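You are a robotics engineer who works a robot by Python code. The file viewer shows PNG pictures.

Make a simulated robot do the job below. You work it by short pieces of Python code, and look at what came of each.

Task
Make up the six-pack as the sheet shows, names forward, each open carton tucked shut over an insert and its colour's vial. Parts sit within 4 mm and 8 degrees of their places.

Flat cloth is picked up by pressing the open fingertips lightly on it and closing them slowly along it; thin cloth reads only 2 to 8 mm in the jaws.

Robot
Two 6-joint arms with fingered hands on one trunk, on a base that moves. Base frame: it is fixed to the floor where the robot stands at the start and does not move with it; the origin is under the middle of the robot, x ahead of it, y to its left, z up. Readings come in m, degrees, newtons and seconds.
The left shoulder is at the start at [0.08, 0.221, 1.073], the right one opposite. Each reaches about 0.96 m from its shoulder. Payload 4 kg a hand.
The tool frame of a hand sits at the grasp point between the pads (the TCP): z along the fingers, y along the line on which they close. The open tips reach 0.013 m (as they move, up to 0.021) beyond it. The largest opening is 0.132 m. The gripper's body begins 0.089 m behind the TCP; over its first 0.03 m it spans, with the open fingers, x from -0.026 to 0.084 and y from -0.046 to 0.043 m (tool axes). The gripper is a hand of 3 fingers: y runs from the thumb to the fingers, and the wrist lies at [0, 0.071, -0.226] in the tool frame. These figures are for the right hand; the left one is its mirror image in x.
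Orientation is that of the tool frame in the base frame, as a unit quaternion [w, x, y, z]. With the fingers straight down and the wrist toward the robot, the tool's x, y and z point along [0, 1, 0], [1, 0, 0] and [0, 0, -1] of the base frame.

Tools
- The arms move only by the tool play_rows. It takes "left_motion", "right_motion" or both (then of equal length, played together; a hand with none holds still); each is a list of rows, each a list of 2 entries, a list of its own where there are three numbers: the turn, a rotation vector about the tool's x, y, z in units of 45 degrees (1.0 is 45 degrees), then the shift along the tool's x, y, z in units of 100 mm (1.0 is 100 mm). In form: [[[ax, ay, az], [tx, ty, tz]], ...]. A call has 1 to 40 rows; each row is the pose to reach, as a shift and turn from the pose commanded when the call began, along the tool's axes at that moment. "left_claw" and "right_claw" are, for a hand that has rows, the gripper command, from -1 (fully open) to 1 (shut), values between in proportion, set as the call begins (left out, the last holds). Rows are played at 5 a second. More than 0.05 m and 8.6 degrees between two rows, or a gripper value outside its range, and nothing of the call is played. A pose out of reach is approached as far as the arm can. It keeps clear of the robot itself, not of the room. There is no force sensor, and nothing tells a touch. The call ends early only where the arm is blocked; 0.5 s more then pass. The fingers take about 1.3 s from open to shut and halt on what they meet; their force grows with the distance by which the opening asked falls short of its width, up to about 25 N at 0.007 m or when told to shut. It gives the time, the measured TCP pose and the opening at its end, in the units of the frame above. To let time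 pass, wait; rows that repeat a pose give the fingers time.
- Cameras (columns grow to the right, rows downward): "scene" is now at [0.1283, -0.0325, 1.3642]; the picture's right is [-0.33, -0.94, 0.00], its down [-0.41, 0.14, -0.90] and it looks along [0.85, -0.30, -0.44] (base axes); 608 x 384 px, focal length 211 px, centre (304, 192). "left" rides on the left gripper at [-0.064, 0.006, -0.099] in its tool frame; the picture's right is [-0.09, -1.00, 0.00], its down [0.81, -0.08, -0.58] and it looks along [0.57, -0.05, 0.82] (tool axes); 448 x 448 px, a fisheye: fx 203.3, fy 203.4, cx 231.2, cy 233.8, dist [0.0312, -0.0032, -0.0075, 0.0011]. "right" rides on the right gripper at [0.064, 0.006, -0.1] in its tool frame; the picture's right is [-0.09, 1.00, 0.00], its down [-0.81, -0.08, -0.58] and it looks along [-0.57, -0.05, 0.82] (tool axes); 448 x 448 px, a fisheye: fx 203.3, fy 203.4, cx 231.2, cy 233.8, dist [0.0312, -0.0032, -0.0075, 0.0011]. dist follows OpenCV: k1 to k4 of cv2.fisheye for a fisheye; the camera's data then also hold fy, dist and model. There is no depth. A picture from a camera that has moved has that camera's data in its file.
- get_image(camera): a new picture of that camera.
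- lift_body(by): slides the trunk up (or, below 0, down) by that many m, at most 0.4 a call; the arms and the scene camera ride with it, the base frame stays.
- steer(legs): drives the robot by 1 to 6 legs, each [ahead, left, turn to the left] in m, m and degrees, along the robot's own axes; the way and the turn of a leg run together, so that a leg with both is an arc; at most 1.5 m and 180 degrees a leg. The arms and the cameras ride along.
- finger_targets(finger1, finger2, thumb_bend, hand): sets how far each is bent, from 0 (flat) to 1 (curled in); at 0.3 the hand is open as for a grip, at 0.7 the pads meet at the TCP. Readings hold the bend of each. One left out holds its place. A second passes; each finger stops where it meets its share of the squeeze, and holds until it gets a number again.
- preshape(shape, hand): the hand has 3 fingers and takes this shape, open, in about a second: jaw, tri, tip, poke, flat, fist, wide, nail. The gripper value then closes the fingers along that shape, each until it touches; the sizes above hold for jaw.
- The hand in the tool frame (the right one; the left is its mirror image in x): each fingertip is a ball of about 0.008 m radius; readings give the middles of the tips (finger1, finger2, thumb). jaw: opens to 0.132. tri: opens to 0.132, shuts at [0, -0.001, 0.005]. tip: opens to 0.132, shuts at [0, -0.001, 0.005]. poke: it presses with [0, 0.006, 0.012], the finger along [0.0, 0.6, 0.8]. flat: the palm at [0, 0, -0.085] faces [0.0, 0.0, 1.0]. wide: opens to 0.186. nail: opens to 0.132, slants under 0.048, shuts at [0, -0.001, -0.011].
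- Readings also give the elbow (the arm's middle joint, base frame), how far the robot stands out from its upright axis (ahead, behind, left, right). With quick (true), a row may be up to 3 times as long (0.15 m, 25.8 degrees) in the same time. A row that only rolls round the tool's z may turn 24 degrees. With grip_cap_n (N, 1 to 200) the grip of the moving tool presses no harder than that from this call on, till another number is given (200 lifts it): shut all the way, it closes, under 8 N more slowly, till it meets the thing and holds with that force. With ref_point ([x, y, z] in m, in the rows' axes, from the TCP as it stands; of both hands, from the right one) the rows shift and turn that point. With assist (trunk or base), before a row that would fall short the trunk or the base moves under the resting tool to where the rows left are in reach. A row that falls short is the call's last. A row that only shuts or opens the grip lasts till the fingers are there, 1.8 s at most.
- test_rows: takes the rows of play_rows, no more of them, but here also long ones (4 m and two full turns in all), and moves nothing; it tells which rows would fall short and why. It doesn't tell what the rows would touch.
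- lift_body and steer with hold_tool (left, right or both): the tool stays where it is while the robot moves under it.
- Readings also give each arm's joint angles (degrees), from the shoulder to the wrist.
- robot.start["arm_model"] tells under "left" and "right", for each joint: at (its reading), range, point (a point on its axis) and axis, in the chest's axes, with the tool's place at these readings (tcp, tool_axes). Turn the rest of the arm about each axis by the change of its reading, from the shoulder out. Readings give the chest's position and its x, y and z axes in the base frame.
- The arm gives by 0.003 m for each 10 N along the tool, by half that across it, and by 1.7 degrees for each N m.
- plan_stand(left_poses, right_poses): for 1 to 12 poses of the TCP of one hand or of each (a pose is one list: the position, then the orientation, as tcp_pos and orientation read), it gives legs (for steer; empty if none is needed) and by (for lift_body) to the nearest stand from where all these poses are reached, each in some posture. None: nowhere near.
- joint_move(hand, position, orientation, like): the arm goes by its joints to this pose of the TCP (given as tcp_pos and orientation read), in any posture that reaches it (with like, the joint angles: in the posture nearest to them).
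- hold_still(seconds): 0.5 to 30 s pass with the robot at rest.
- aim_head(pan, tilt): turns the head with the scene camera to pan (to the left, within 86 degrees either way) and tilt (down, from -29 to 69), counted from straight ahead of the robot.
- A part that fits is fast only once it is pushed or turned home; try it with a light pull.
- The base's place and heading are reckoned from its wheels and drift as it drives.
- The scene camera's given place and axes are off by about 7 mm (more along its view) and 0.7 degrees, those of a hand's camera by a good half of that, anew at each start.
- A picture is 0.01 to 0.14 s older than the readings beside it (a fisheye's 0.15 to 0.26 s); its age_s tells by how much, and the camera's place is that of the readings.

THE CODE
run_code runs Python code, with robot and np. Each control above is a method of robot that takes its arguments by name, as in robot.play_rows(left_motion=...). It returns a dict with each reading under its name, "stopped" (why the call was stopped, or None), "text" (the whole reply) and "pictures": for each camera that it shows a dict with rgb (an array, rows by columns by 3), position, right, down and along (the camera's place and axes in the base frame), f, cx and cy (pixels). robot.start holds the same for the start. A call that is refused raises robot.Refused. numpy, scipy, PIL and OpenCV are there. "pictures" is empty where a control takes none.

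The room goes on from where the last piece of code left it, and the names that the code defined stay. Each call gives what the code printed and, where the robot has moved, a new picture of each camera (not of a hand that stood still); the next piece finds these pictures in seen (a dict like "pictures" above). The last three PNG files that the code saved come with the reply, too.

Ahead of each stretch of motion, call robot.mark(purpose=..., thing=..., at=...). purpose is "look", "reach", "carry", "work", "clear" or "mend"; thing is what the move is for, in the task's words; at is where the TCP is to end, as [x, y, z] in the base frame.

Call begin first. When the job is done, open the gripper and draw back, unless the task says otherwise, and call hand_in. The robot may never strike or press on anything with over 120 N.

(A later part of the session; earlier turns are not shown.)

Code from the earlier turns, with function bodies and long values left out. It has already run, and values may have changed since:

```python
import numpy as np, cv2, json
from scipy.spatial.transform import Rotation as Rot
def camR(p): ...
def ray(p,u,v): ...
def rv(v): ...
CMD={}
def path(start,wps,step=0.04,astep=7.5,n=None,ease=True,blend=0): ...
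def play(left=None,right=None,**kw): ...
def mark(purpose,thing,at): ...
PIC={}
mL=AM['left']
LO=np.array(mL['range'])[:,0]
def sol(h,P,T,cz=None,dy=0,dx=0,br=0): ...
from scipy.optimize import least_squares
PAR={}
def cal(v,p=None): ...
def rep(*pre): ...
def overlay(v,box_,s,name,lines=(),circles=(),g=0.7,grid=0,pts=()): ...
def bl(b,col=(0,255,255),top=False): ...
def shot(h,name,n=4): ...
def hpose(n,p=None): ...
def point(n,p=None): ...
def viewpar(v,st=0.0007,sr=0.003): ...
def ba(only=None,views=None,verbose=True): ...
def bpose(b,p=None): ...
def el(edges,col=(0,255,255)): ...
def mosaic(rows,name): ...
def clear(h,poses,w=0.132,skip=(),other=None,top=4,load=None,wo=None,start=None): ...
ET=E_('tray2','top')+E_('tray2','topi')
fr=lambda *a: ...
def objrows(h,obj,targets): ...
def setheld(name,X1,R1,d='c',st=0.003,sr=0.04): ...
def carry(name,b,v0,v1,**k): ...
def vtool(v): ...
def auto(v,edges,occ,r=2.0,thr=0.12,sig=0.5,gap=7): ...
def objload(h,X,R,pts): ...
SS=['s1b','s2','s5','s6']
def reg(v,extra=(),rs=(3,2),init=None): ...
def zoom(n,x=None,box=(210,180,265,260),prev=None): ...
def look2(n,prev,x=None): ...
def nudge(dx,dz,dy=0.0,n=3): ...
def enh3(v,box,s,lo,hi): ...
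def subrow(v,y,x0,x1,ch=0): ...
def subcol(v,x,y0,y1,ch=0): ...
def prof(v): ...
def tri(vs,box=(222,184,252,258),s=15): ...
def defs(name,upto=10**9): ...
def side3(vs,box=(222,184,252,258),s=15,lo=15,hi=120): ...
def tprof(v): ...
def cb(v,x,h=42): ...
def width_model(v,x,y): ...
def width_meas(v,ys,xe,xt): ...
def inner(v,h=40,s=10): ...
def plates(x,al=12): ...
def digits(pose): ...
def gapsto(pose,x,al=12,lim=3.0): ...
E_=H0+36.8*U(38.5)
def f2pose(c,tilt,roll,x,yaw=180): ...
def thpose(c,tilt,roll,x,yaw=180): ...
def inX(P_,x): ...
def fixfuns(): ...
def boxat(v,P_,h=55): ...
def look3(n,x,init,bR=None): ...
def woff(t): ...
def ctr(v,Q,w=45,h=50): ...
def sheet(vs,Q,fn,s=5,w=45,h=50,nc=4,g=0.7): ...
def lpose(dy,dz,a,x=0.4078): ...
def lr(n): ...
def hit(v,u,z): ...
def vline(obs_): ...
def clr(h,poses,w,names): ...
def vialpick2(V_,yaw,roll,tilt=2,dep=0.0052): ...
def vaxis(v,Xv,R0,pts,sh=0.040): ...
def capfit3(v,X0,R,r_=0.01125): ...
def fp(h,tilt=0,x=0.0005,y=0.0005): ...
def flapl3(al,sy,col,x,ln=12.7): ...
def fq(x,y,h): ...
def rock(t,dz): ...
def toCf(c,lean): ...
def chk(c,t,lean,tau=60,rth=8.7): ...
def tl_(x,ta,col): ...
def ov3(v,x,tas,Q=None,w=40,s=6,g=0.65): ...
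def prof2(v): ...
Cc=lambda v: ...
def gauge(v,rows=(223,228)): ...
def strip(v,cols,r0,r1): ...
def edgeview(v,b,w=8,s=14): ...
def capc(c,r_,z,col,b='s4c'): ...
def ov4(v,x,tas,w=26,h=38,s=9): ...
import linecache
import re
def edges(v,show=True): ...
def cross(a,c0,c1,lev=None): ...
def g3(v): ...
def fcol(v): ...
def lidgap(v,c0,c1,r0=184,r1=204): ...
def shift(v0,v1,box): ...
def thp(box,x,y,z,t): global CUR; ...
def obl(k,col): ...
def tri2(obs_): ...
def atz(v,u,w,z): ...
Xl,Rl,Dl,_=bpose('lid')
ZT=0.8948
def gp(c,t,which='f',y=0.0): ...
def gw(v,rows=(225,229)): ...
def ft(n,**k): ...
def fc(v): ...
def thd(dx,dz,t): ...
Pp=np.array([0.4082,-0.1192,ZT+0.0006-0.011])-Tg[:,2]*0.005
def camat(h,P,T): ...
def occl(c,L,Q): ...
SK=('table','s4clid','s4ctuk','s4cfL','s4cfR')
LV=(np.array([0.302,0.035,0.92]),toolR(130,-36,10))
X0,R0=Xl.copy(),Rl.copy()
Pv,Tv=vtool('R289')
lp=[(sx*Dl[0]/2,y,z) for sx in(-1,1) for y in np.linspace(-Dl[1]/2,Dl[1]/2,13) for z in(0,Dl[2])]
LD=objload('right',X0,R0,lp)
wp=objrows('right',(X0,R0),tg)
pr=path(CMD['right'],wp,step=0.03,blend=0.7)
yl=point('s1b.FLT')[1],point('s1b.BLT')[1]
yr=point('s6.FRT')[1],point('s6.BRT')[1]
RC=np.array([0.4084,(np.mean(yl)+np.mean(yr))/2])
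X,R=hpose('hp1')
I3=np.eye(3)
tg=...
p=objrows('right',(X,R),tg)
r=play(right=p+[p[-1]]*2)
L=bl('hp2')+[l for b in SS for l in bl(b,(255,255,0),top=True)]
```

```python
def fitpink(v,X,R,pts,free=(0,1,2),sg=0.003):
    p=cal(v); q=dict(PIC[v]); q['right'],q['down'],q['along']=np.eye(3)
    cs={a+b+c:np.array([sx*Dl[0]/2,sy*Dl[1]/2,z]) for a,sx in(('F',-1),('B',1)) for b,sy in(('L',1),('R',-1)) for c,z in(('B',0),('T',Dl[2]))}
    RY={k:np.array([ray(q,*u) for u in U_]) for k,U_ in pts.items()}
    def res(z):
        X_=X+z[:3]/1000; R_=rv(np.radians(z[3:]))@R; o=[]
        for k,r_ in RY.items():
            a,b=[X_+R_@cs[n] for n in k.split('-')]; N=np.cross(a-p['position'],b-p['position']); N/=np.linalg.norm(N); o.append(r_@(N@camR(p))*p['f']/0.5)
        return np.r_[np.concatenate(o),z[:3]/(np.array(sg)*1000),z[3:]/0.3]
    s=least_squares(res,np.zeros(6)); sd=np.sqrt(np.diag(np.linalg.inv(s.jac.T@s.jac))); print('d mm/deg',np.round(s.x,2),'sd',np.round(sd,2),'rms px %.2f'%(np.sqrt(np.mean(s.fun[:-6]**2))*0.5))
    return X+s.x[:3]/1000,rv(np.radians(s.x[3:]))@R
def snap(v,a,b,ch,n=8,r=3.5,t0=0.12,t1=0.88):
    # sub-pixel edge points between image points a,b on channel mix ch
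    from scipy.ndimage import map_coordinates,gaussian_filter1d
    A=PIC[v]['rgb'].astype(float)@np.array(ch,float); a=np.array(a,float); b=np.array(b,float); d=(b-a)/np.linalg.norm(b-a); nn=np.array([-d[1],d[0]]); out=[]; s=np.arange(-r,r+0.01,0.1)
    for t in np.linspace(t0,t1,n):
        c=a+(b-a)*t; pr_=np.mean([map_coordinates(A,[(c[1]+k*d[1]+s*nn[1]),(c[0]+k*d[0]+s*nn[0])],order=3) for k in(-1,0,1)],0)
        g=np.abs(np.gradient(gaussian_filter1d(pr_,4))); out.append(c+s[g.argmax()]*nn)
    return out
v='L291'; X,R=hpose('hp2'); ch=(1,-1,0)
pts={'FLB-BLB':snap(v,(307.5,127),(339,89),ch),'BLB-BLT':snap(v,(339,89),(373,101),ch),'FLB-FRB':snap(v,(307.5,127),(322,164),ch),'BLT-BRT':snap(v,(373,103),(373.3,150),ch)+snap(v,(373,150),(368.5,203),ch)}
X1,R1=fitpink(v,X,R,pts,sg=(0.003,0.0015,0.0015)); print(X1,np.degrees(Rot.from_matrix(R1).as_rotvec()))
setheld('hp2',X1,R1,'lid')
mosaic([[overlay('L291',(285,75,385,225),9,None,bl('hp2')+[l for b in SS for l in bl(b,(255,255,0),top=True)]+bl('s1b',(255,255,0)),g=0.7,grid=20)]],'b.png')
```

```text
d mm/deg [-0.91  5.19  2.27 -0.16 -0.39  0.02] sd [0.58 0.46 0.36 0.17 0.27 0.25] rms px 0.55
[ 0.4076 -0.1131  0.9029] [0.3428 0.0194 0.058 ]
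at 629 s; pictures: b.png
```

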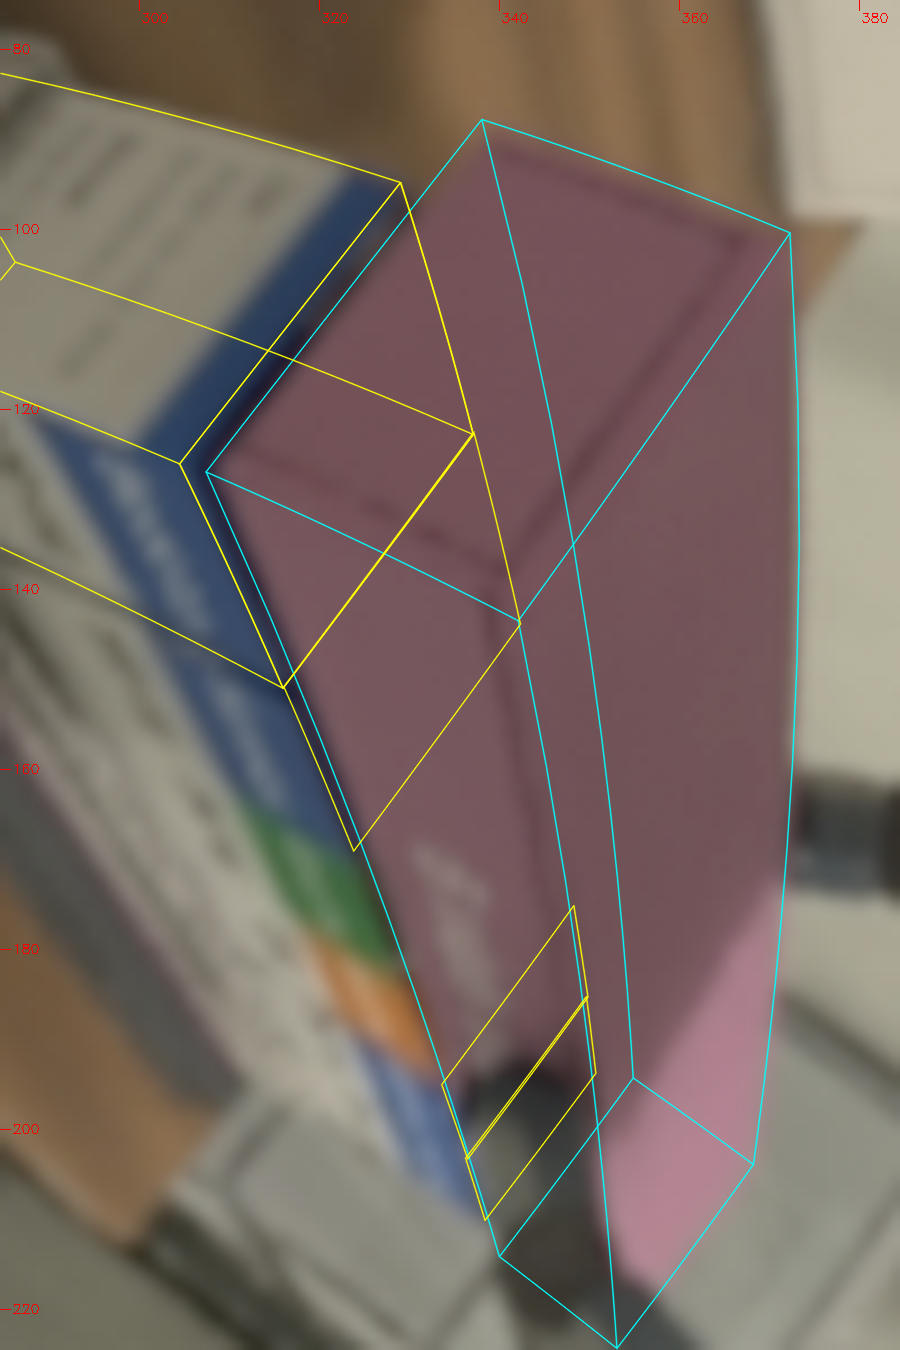

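```python
print(shift('L290','L291',(228,62,292,125)),shift('L290','L291',(20,100,150,200)),PIC['L290']['position']-PIC['L291']['position'])
def samecam(v,v0):
    for k in('position','right','down','along'): PIC[v][k]=PIC[v0][k].copy()
    viewpar(v)
    for k in range(3): PAR[f'{v}.t{k}']=PAR[f'{v0}.t{k}']; PAR[f'{v}.r{k}']=PAR[f'{v0}.r{k}']
samecam('L291','L290'); print(cal('L291')['position']-cal('L290')['position'])
carry('hp2','lid','R289','R291')
L=bl('hp2')+bl('s1b',(255,255,0))
def lum(v):
    PIC['tmp']=dict(PIC[v]); g=PIC[v]['rgb'].astype(float)@[0.3,0.59,0.11]; PIC['tmp']['rgb']=np.clip(np.dstack([g]*3)*1.6,0,255).astype(PIC[v]['rgb'].dtype)
mosaic([[overlay('L291',(290,78,380,150),10,None,L,g=0.7,grid=10),overlay('L291',(290,78,380,150),10,None,g=0.7)],[overlay('L290',(350,65,440,137),10,None,bl('hp1'),g=0.7,grid=10),overlay('L290',(290,78,380,150),10,None,bl('s1b',(255,255,0)),g=0.7)]],'b.png')
```

```text
(-0.03, 0.23, 0.999) (0.06, 0.04, 0.969) [ 0.0002  0.0001 -0.0001]
[0. 0. 0.]
at 629 s; pictures: b.png
```

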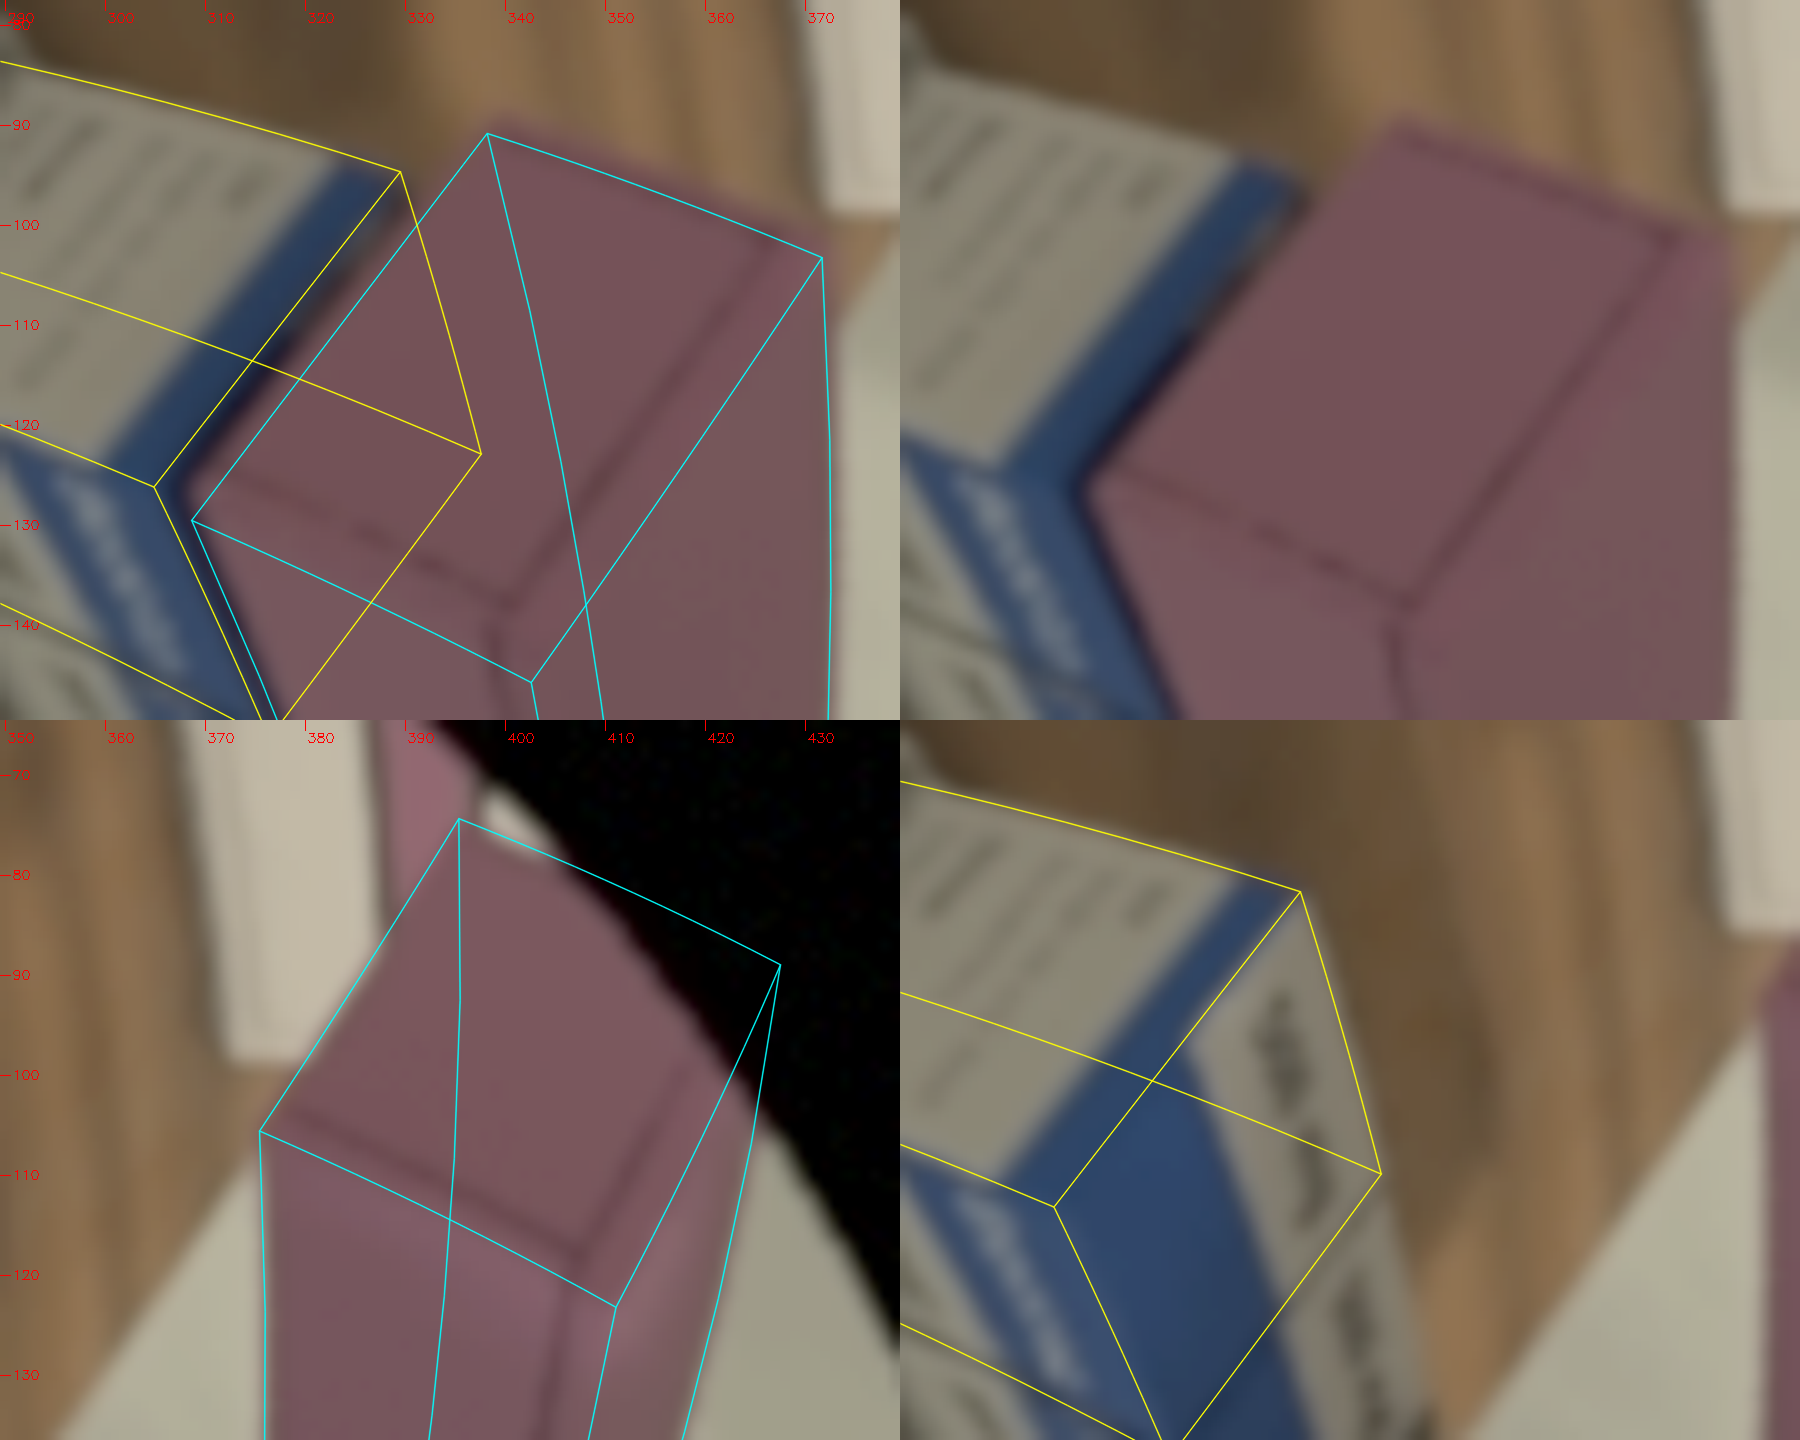

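```python
X,R=hpose('hp2')
Rt=rv(np.radians([0.1,0.1,0]))
tg=[(np.array([X[0]+0.0002,X[1]-0.0011,0.8965]),Rt),(np.array([X[0],X[1]-0.0011,0.8935]),Rt),(np.array([X[0]-0.0003,X[1]-0.0011,0.8912]),Rt)]
p=objrows('right',(X,R),tg)
r=play(right=p+[p[-1]]*2)
def pinkview(n,prev,name):
    shot('right','R%d'%n,12); shot('left','L%d'%n,12); print('left cam shift',shift('L290','L%d'%n,(228,62,285,125))); samecam('L%d'%n,'L290'); v='R%d'%n; viewpar(v)
    for k in range(3): PAR[f'{v}.t{k}']=PAR[f'R{prev}.t{k}']; PAR[f'{v}.r{k}']=PAR[f'R{prev}.r{k}']
    for r_ in(3,2,1.5):
        auto(v,E_('table','top'),[],r=r_); ba(only=fr(),views=[v],verbose=False)
    rep(v); carry(name,'lid','R289',v); print(hpose(name)[0],np.round(np.degrees(Rot.from_matrix(hpose(name)[1]).as_rotvec()),2))
    print('slip far end',shift('R289',v,(222,325,262,345)))
    mosaic([[overlay(v,(130,0,330,360),3,None,bl(name),g=0.7),overlay('L%d'%n,(250,70,385,225),7,None,bl(name)+bl('s1b',(255,255,0)),g=0.7,grid=20)]],'a.png')
    mosaic([[overlay('L%d'%n,(250,70,385,225),8,None,g=0.65)]],'b.png')
pinkview(292,291,'hp3')
```

```text
t 630.5 stopped None chest [0.2774, -0.0036, 1.4723]
  right [ 0.4088 -0.1186  0.9225] err mm [ 0.4 -0.4  5.2] deg 0.4 w 0.0426 q [-21.9, -15.5, 0.0, 119.7, -15.3, -67.0, -156.5]
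left cam shift (0.36, -0.42, 0.997)
R292 t0=-0.6(0.5) r0=0.1(0.1) t1=-0.4(0.6) r1=-0.1(0.1) t2=-0.4(0.4) r2=-0.0(0.1)
[ 0.4087 -0.118   0.8938] [ 0.02 -0.48  0.04]
slip far end None
at 630 s; pictures: scene, right, a.png, b.png
```

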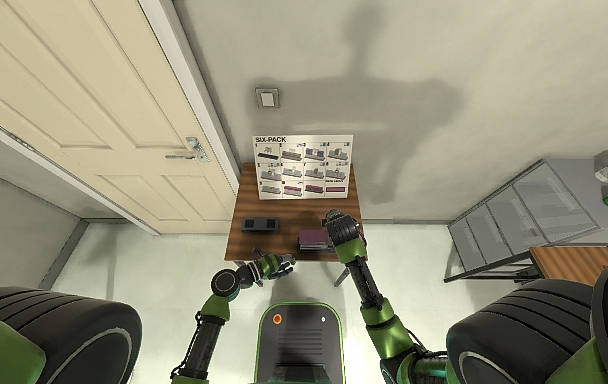

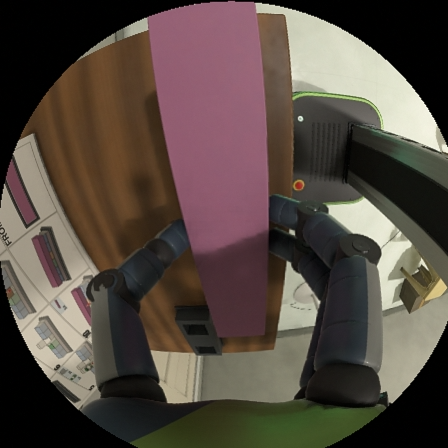

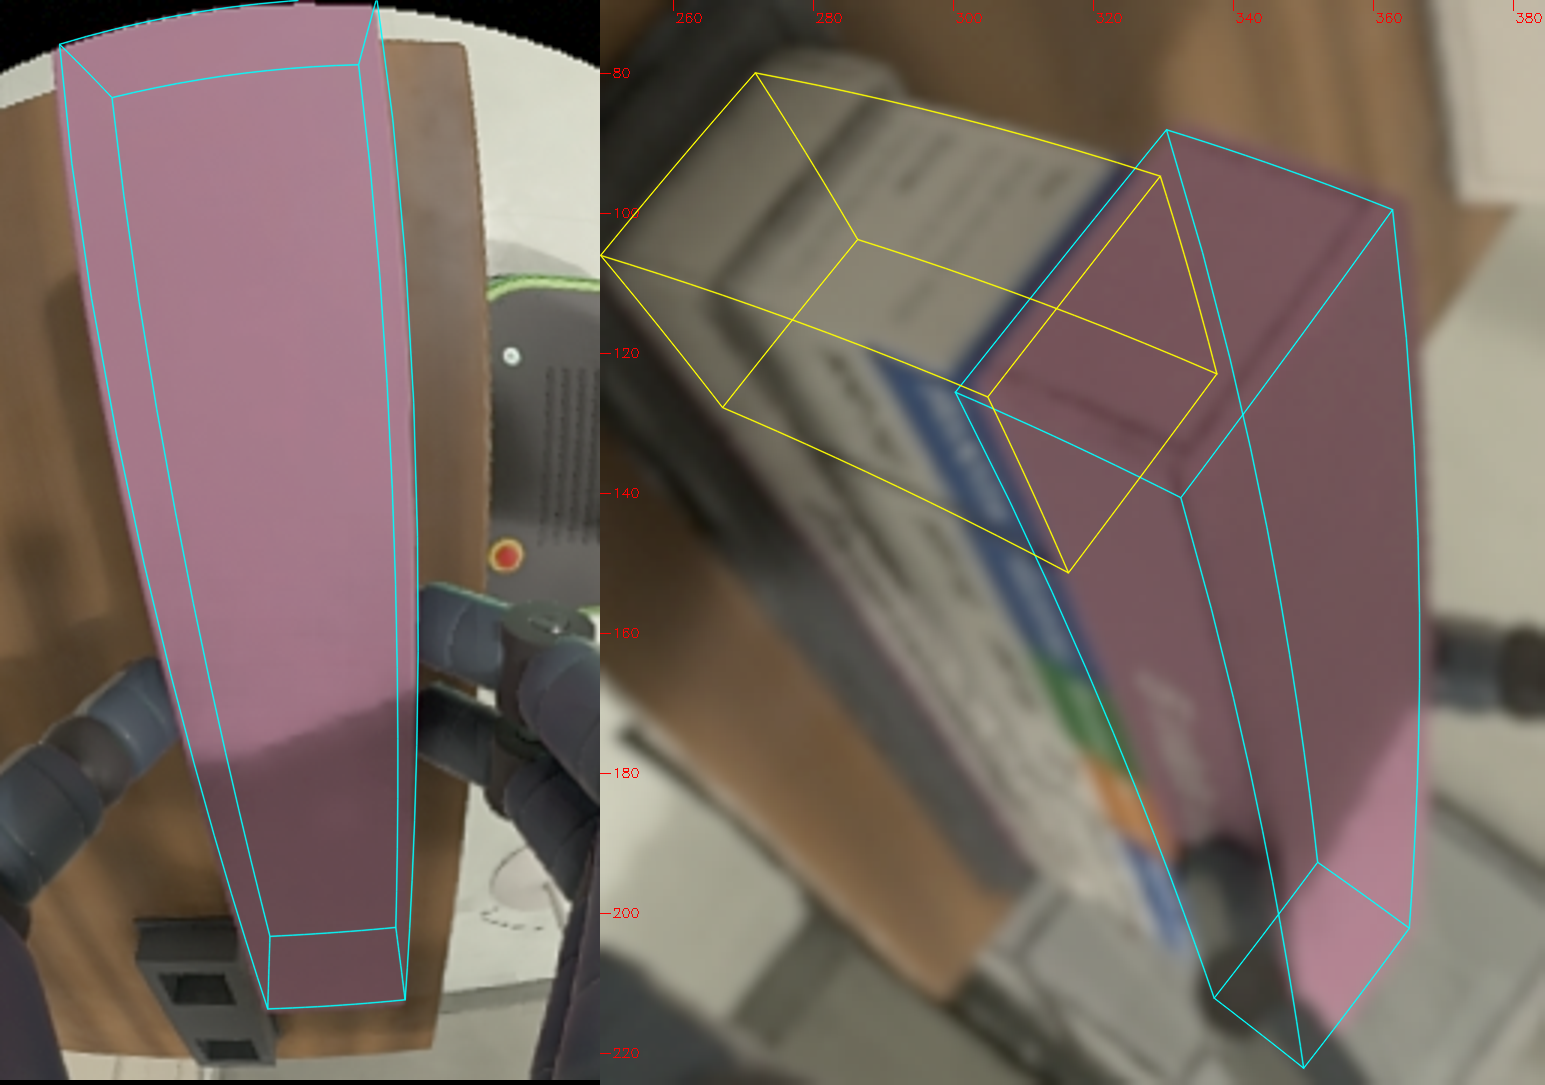

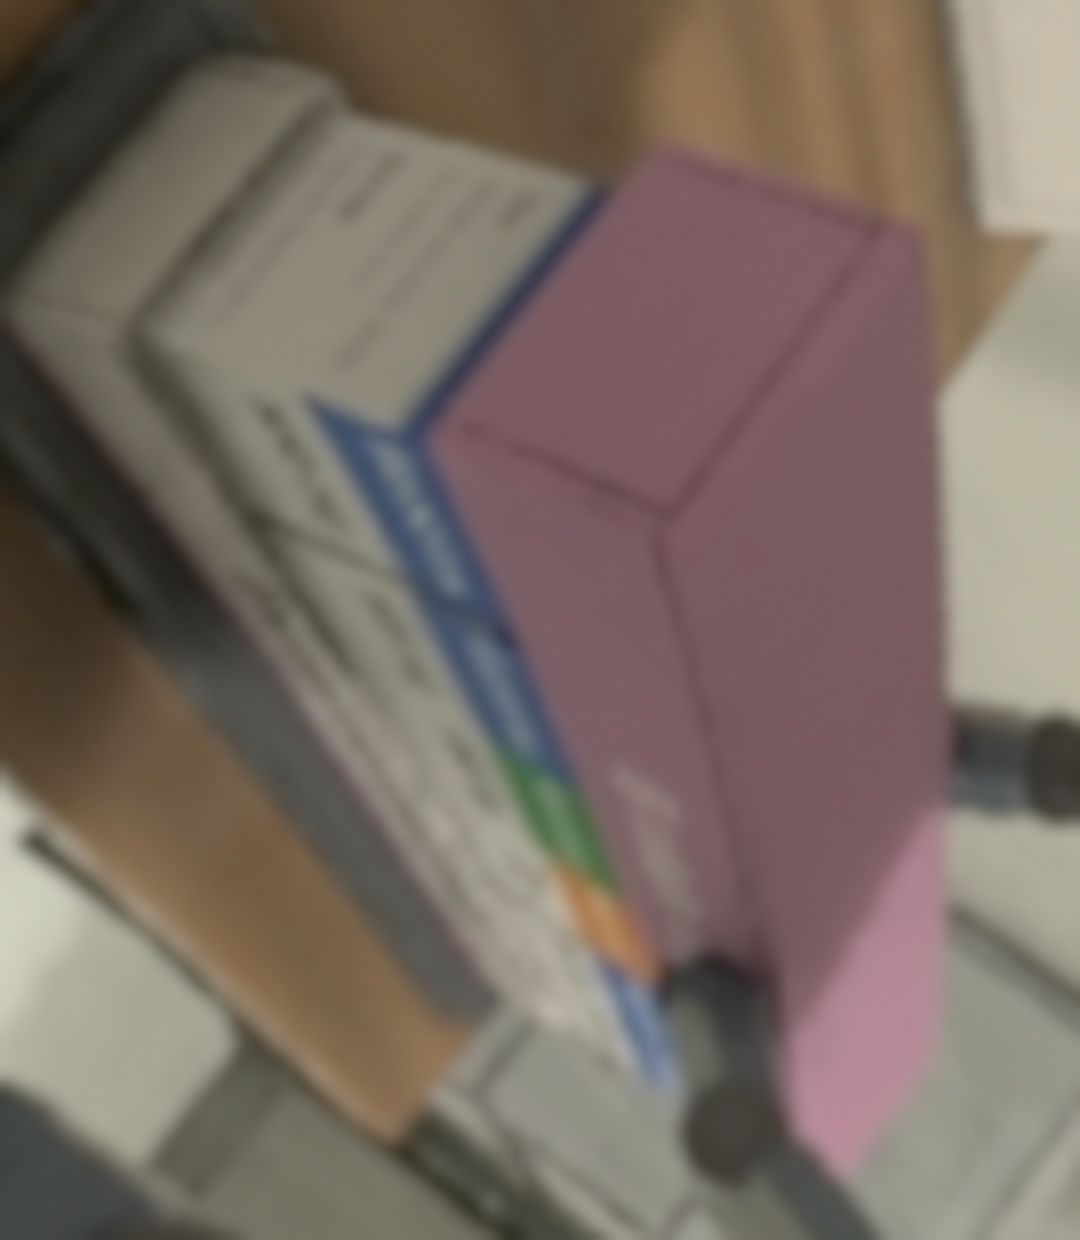

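```python
P,T=CMD['right']
mark('mend','pink lid',P+[0,0,0.011])
r=play(right=[(P+[0,0,0.006],T)]+[(P+[0,0,0.011],T)]*3)
print(r['right_fingertips'])
pinkview(293,291,'hp4')
mosaic([[overlay('R293',(140,0,280,60),7,None,bl('hp4'),g=0.7,grid=10)],[overlay('R293',(170,290,310,350),7,None,bl('hp4'),g=0.6,grid=10)],[overlay('R291',(140,0,280,60),7,None,bl('hp2'),g=0.7,grid=10)],[overlay('R291',(170,290,310,350),7,None,bl('hp2'),g=0.6,grid=10)]],'c.png')
```

```text
t 631.5 stopped None chest [0.2774, -0.0041, 1.4712]
  right [ 0.4092 -0.1179  0.9289] err mm [0.9 0.3 0.6] deg 0.4 w 0.0424 q [-22.1, -15.2, 0.0, 121.0, -15.3, -68.6, -156.8]
[[0.0124, 0.0291, 0.0045], [-0.0111, 0.0288, 0.0052], [0.0, -0.0287, 0.0038]]
left cam shift (-0.24, -0.65, 0.998)
R293 t0=-0.7(0.5) r0=0.1(0.1) t1=-0.2(0.6) r1=-0.0(0.1) t2=1.1(0.4) r2=0.0(0.1)
[ 0.4087 -0.1174  0.9026] [-0.16 -0.26  0.07]
slip far end (-10.0, 11.21, 0.667)
at 631 s; pictures: scene, right, a.png, b.png, c.png
```

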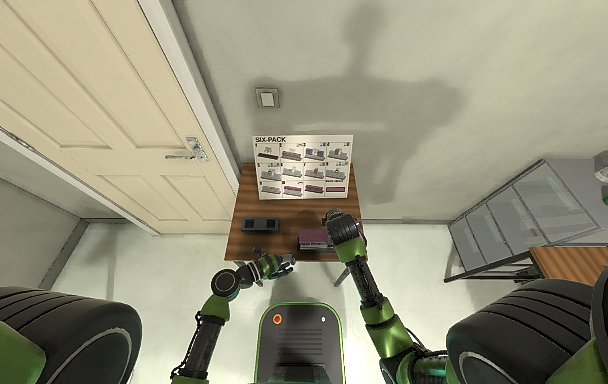

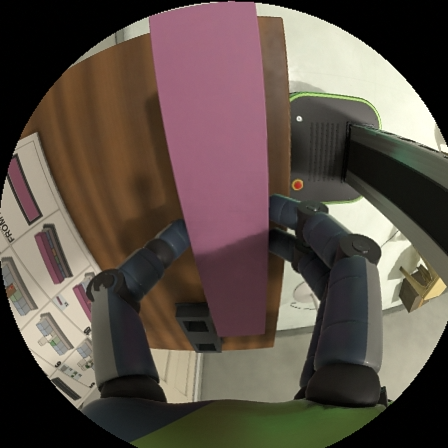

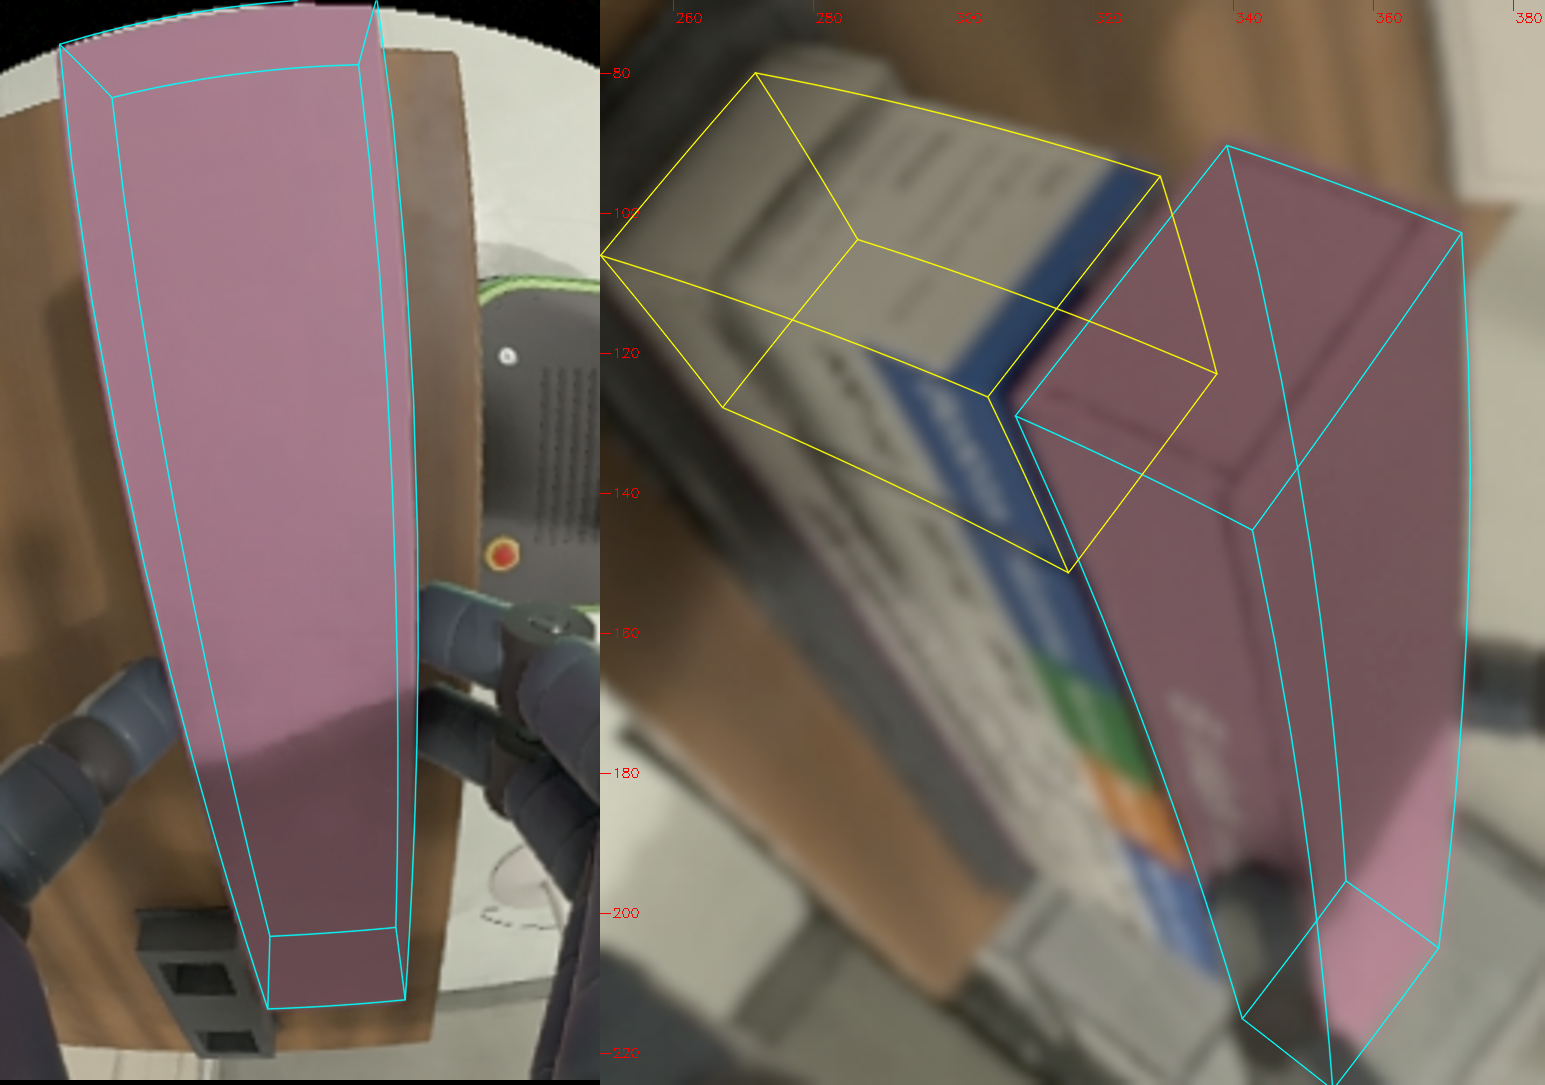

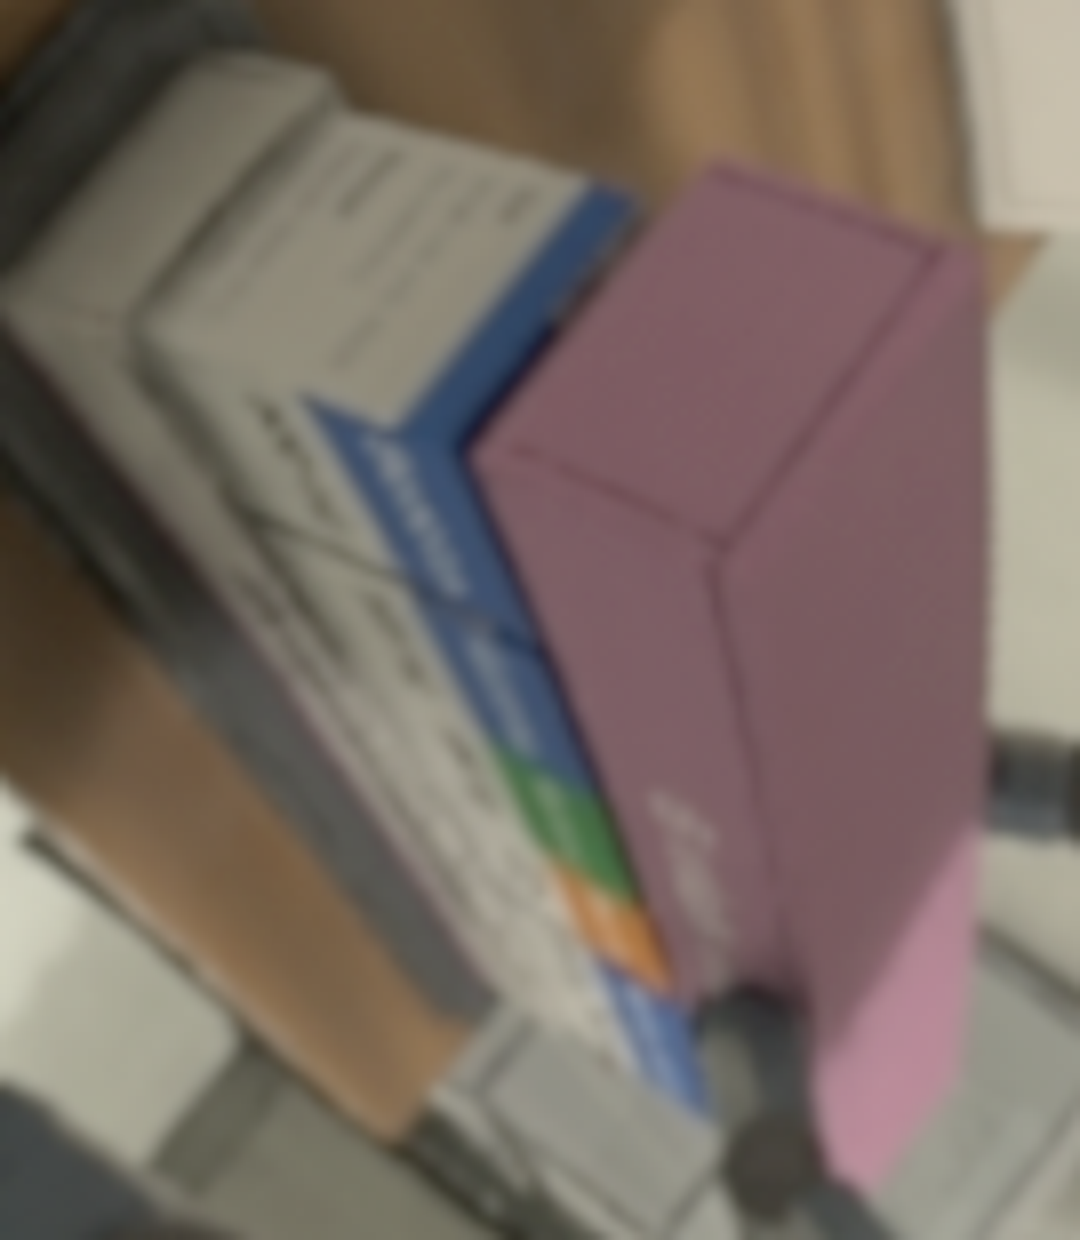

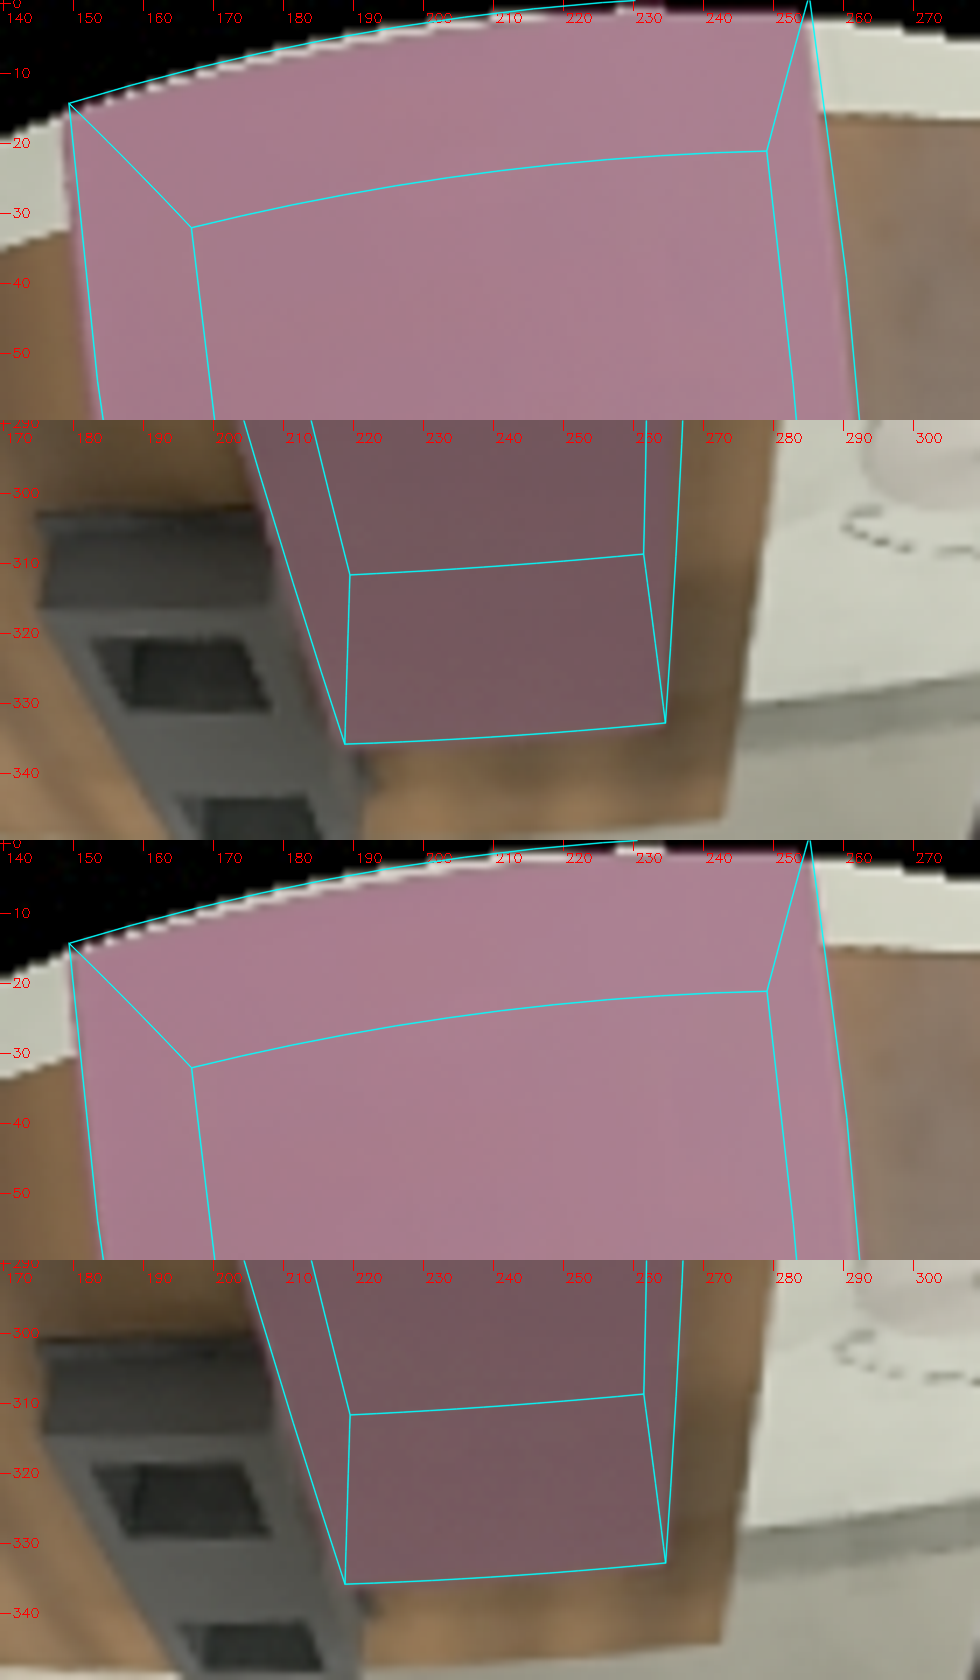

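```python
WI,LI,HI=0.0198,0.1168,0.0266; XB,YR=0.4277,-0.2351
def Rxy(th,ps): return rv(np.radians([ps,0,0]))@rv(np.radians([0,th,0]))
def pk(dx,dy,dz,th,ps):
    R_=Rxy(th,ps); BR=np.array([XB+dx/1000,YR+dy/1000,ZT+dz/1000]); return BR-R_@[WI,-LI,0],R_
def corners(X,R): return {k:np.round((X+R@[sx*WI,sy*LI,0]-[XB if sx>0 else XB-0.0378,YR if sy<0 else -0.0022,ZT])*1000,1).tolist() for k,sx,sy in(('BR',1,-1),('BL',1,1),('FR',-1,-1),('FL',-1,1))}
BIAS=np.array([0.0005,0.0008,0])
X,R=hpose('hp4'); X=X+BIAS; print('now',corners(X,R))
ST1=[pk(2.2,-0.5,4.5,4,0.8),pk(3,-2.8,1.5,8,1.5),pk(3,-2.8,-3.6,9,1.5),pk(3,-0.6,-3.6,9,1.5),pk(3,1.5,-3.6,9,1.5),pk(3,1.5,-3.6,9,0.7),pk(3,1.5,-3.6,9,0)]
for t in ST1: print(corners(*t))
p=objrows('right',(X,R),ST1)
clear('right',p,w=0.043,skip=SK+('lid','glid','olid'),other=[LV],wo=0.016,top=4); print([np.round(sol('right',*q)).tolist() for q in p[1::2]])
```

```text
now {'BR': [1.4, 1.7, 8.2], 'BL': [1.2, 2.4, 7.6], 'FR': [-0.4, 1.7, 8.0], 'FL': [-0.6, 2.4, 7.4]}
{'BR': [2.2, -0.5, 4.5], 'BL': [2.2, 0.2, 7.8], 'FR': [0.5, -0.5, 7.3], 'FL': [0.5, 0.1, 10.5]}
{'BR': [3.0, -2.8, 1.5], 'BL': [3.0, -2.2, 7.6], 'FR': [1.6, -2.9, 7.0], 'FL': [1.6, -2.3, 13.1]}
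{'BR': [3.0, -2.8, -3.6], 'BL': [3.0, -2.2, 2.5], 'FR': [1.7, -3.0, 2.6], 'FL': [1.7, -2.3, 8.7]}
{'BR': [3.0, -0.6, -3.6], 'BL': [3.0, 0.0, 2.5], 'FR': [1.7, -0.8, 2.6], 'FL': [1.7, -0.1, 8.7]}
{'BR': [3.0, 1.5, -3.6], 'BL': [3.0, 2.1, 2.5], 'FR': [1.7, 1.3, 2.6], 'FL': [1.7, 2.0, 8.7]}
{'BR': [3.0, 1.5, -3.6], 'BL': [3.0, 2.2, -0.7], 'FR': [1.7, 1.4, 2.6], 'FL': [1.7, 2.1, 5.4]}
{'BR': [3.0, 1.5, -3.6], 'BL': [3.0, 2.2, -3.6], 'FR': [1.7, 1.5, 2.6], 'FL': [1.7, 2.2, 2.6]}
Traceback (most recent call last):
  File "code43", line 19, in clear
    print(h,'rows',len(poses),'step %.3f %.1f'%steps(start or CMD[h],list(poses)),'margin %.0f'%min(-99 if q is None else mg(q) for q in Q),'dq %.0f'%max([np.abs(a-b).max() for a,b in zip(Q,Q[1:]) if a is not None and b is not None]+[0]),'|',
                                                                                                ~~~^^^^^^^^^^^^^^^^^^^^^^^^^^^^^^^^^^^^^^^^
  File "code43", line 19, in <genexpr>
    print(h,'rows',len(poses),'step %.3f %.1f'%steps(start or CMD[h],list(poses)),'margin %.0f'%min(-99 if q is None else mg(q) for q in Q),'dq %.0f'%max([np.abs(a-b).max() for a,b in zip(Q,Q[1:]) if a is not None and b is not None]+[0]),'|',
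                                                                                                                          ~~^^^
  File "code14", line 31, in mg
    def mg(q): return min(min(q[i]-LO[i],HI[i]-q[i]) for i in IDX)
                      ~~~^^^^^^^^^^^^^^^^^^^^^^^^^^^^^^^^^^^^^^^^^
  File "code14", line 31, in <genexpr>
    def mg(q): return min(min(q[i]-LO[i],HI[i]-q[i]) for i in IDX)
                                         ~~^^^
TypeError: 'float' object is not subscriptable
at 631 s; pictures: none, as the robot has not moved
```

```python
SRC={int(k[4:]):''.join(v[2]) for k,v in linecache.cache.items() if k.startswith('code') and k[4:].isdigit()}
for k in sorted(SRC):
    if k>=515: break
    for l in SRC[k].split('\n'):
        if re.search(r'(^|[;,\s])(HI|WI|LI|XB|YR|LO|ST1|LD|RC|LV|SK|CO|AO|DR|BIAS|pr|pk|gp|gw|g3|fc|ft|snap|shift|cross|edges|lum|occl|corners|obl|atz|tri2|thd|thp|camat|pts|best)\s*(,[A-Za-z_,]*)?=[^=]',l) and not l.startswith(' ') and re.search(r'\b(HI|WI|LI|LO)\b',l): print(k,l[:250])
for name in('pr','pk','gp','gw','g3','fc','ft','snap','shift','cross','edges','lum','occl','corners','obl','atz','tri2','thd','thp','camat','Rxy','fcol','lidgap','samecam'):
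    ks=[k for k in SRC if k<515 and re.search(r'def %s\('%name,SRC[k])]
    if ks: print('redefined',name,ks)
```

```text
14 LO=np.array(mL['range'])[:,0]; HI=np.array(mL['range'])[:,1]
redefined tri2 [376]
at 631 s; pictures: none, as the robot has not moved
```

```python
HI=np.array(mL['range'])[:,1]; print(LO,HI)
clear('right',p,w=0.043,skip=SK+('lid','glid','olid'),other=[LV],wo=0.016,top=4); print([np.round(sol('right',*q)).tolist() for q in p[1::2]])
```

```text
[-107.  -66.    0.    2. -164. -115. -172.] [107. 124.   0. 147. 164. 115. 172.]
right rows 7 step 0.005 4.4 margin 9 dq 4 | s4c 13mm r6 th; s3c 14mm r6 th; s5 29mm r2 f; s2 30mm r6 f
[[-17.0, -10.0, 0.0, 117.0, -8.0, -77.0, -162.0], [-18.0, -9.0, 0.0, 116.0, -8.0, -77.0, -162.0], [-19.0, -9.0, 0.0, 115.0, -9.0, -77.0, -161.0]]
at 631 s; pictures: none, as the robot has not moved
```

```python
mark('carry','pink lid',Pp)
r=play(right=p[:3]+[p[2]]*2)
pinkview(294,293,'hp5'); X,R=hpose('hp5'); print(corners(X+BIAS,R))
```

```text
t 632.5 stopped None chest [0.2776, -0.0041, 1.4713]
  right [ 0.4146 -0.1246  0.9245] err mm [ 0.2 -1.   1.7] deg 0.3 w 0.0424 q [-16.9, -9.5, 0.0, 116.4, -7.5, -76.9, -162.5]
left cam shift (-0.3, -0.32, 0.998)
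R294 t0=-1.4(0.5) r0=0.1(0.1) t1=-0.4(0.7) r1=0.2(0.1) t2=1.1(0.6) r2=0.1(0.1)
[ 0.4111 -0.1227  0.897 ] [1.6  9.12 0.09]
slip far end (7.33, 5.05, 0.701)
{'BR': [3.4, -3.5, -4.2], 'BL': [3.6, -2.9, 2.3], 'FR': [2.1, -3.7, 2.1], 'FL': [2.3, -3.1, 8.6]}
at 633 s; pictures: scene, right, a.png, b.png
```

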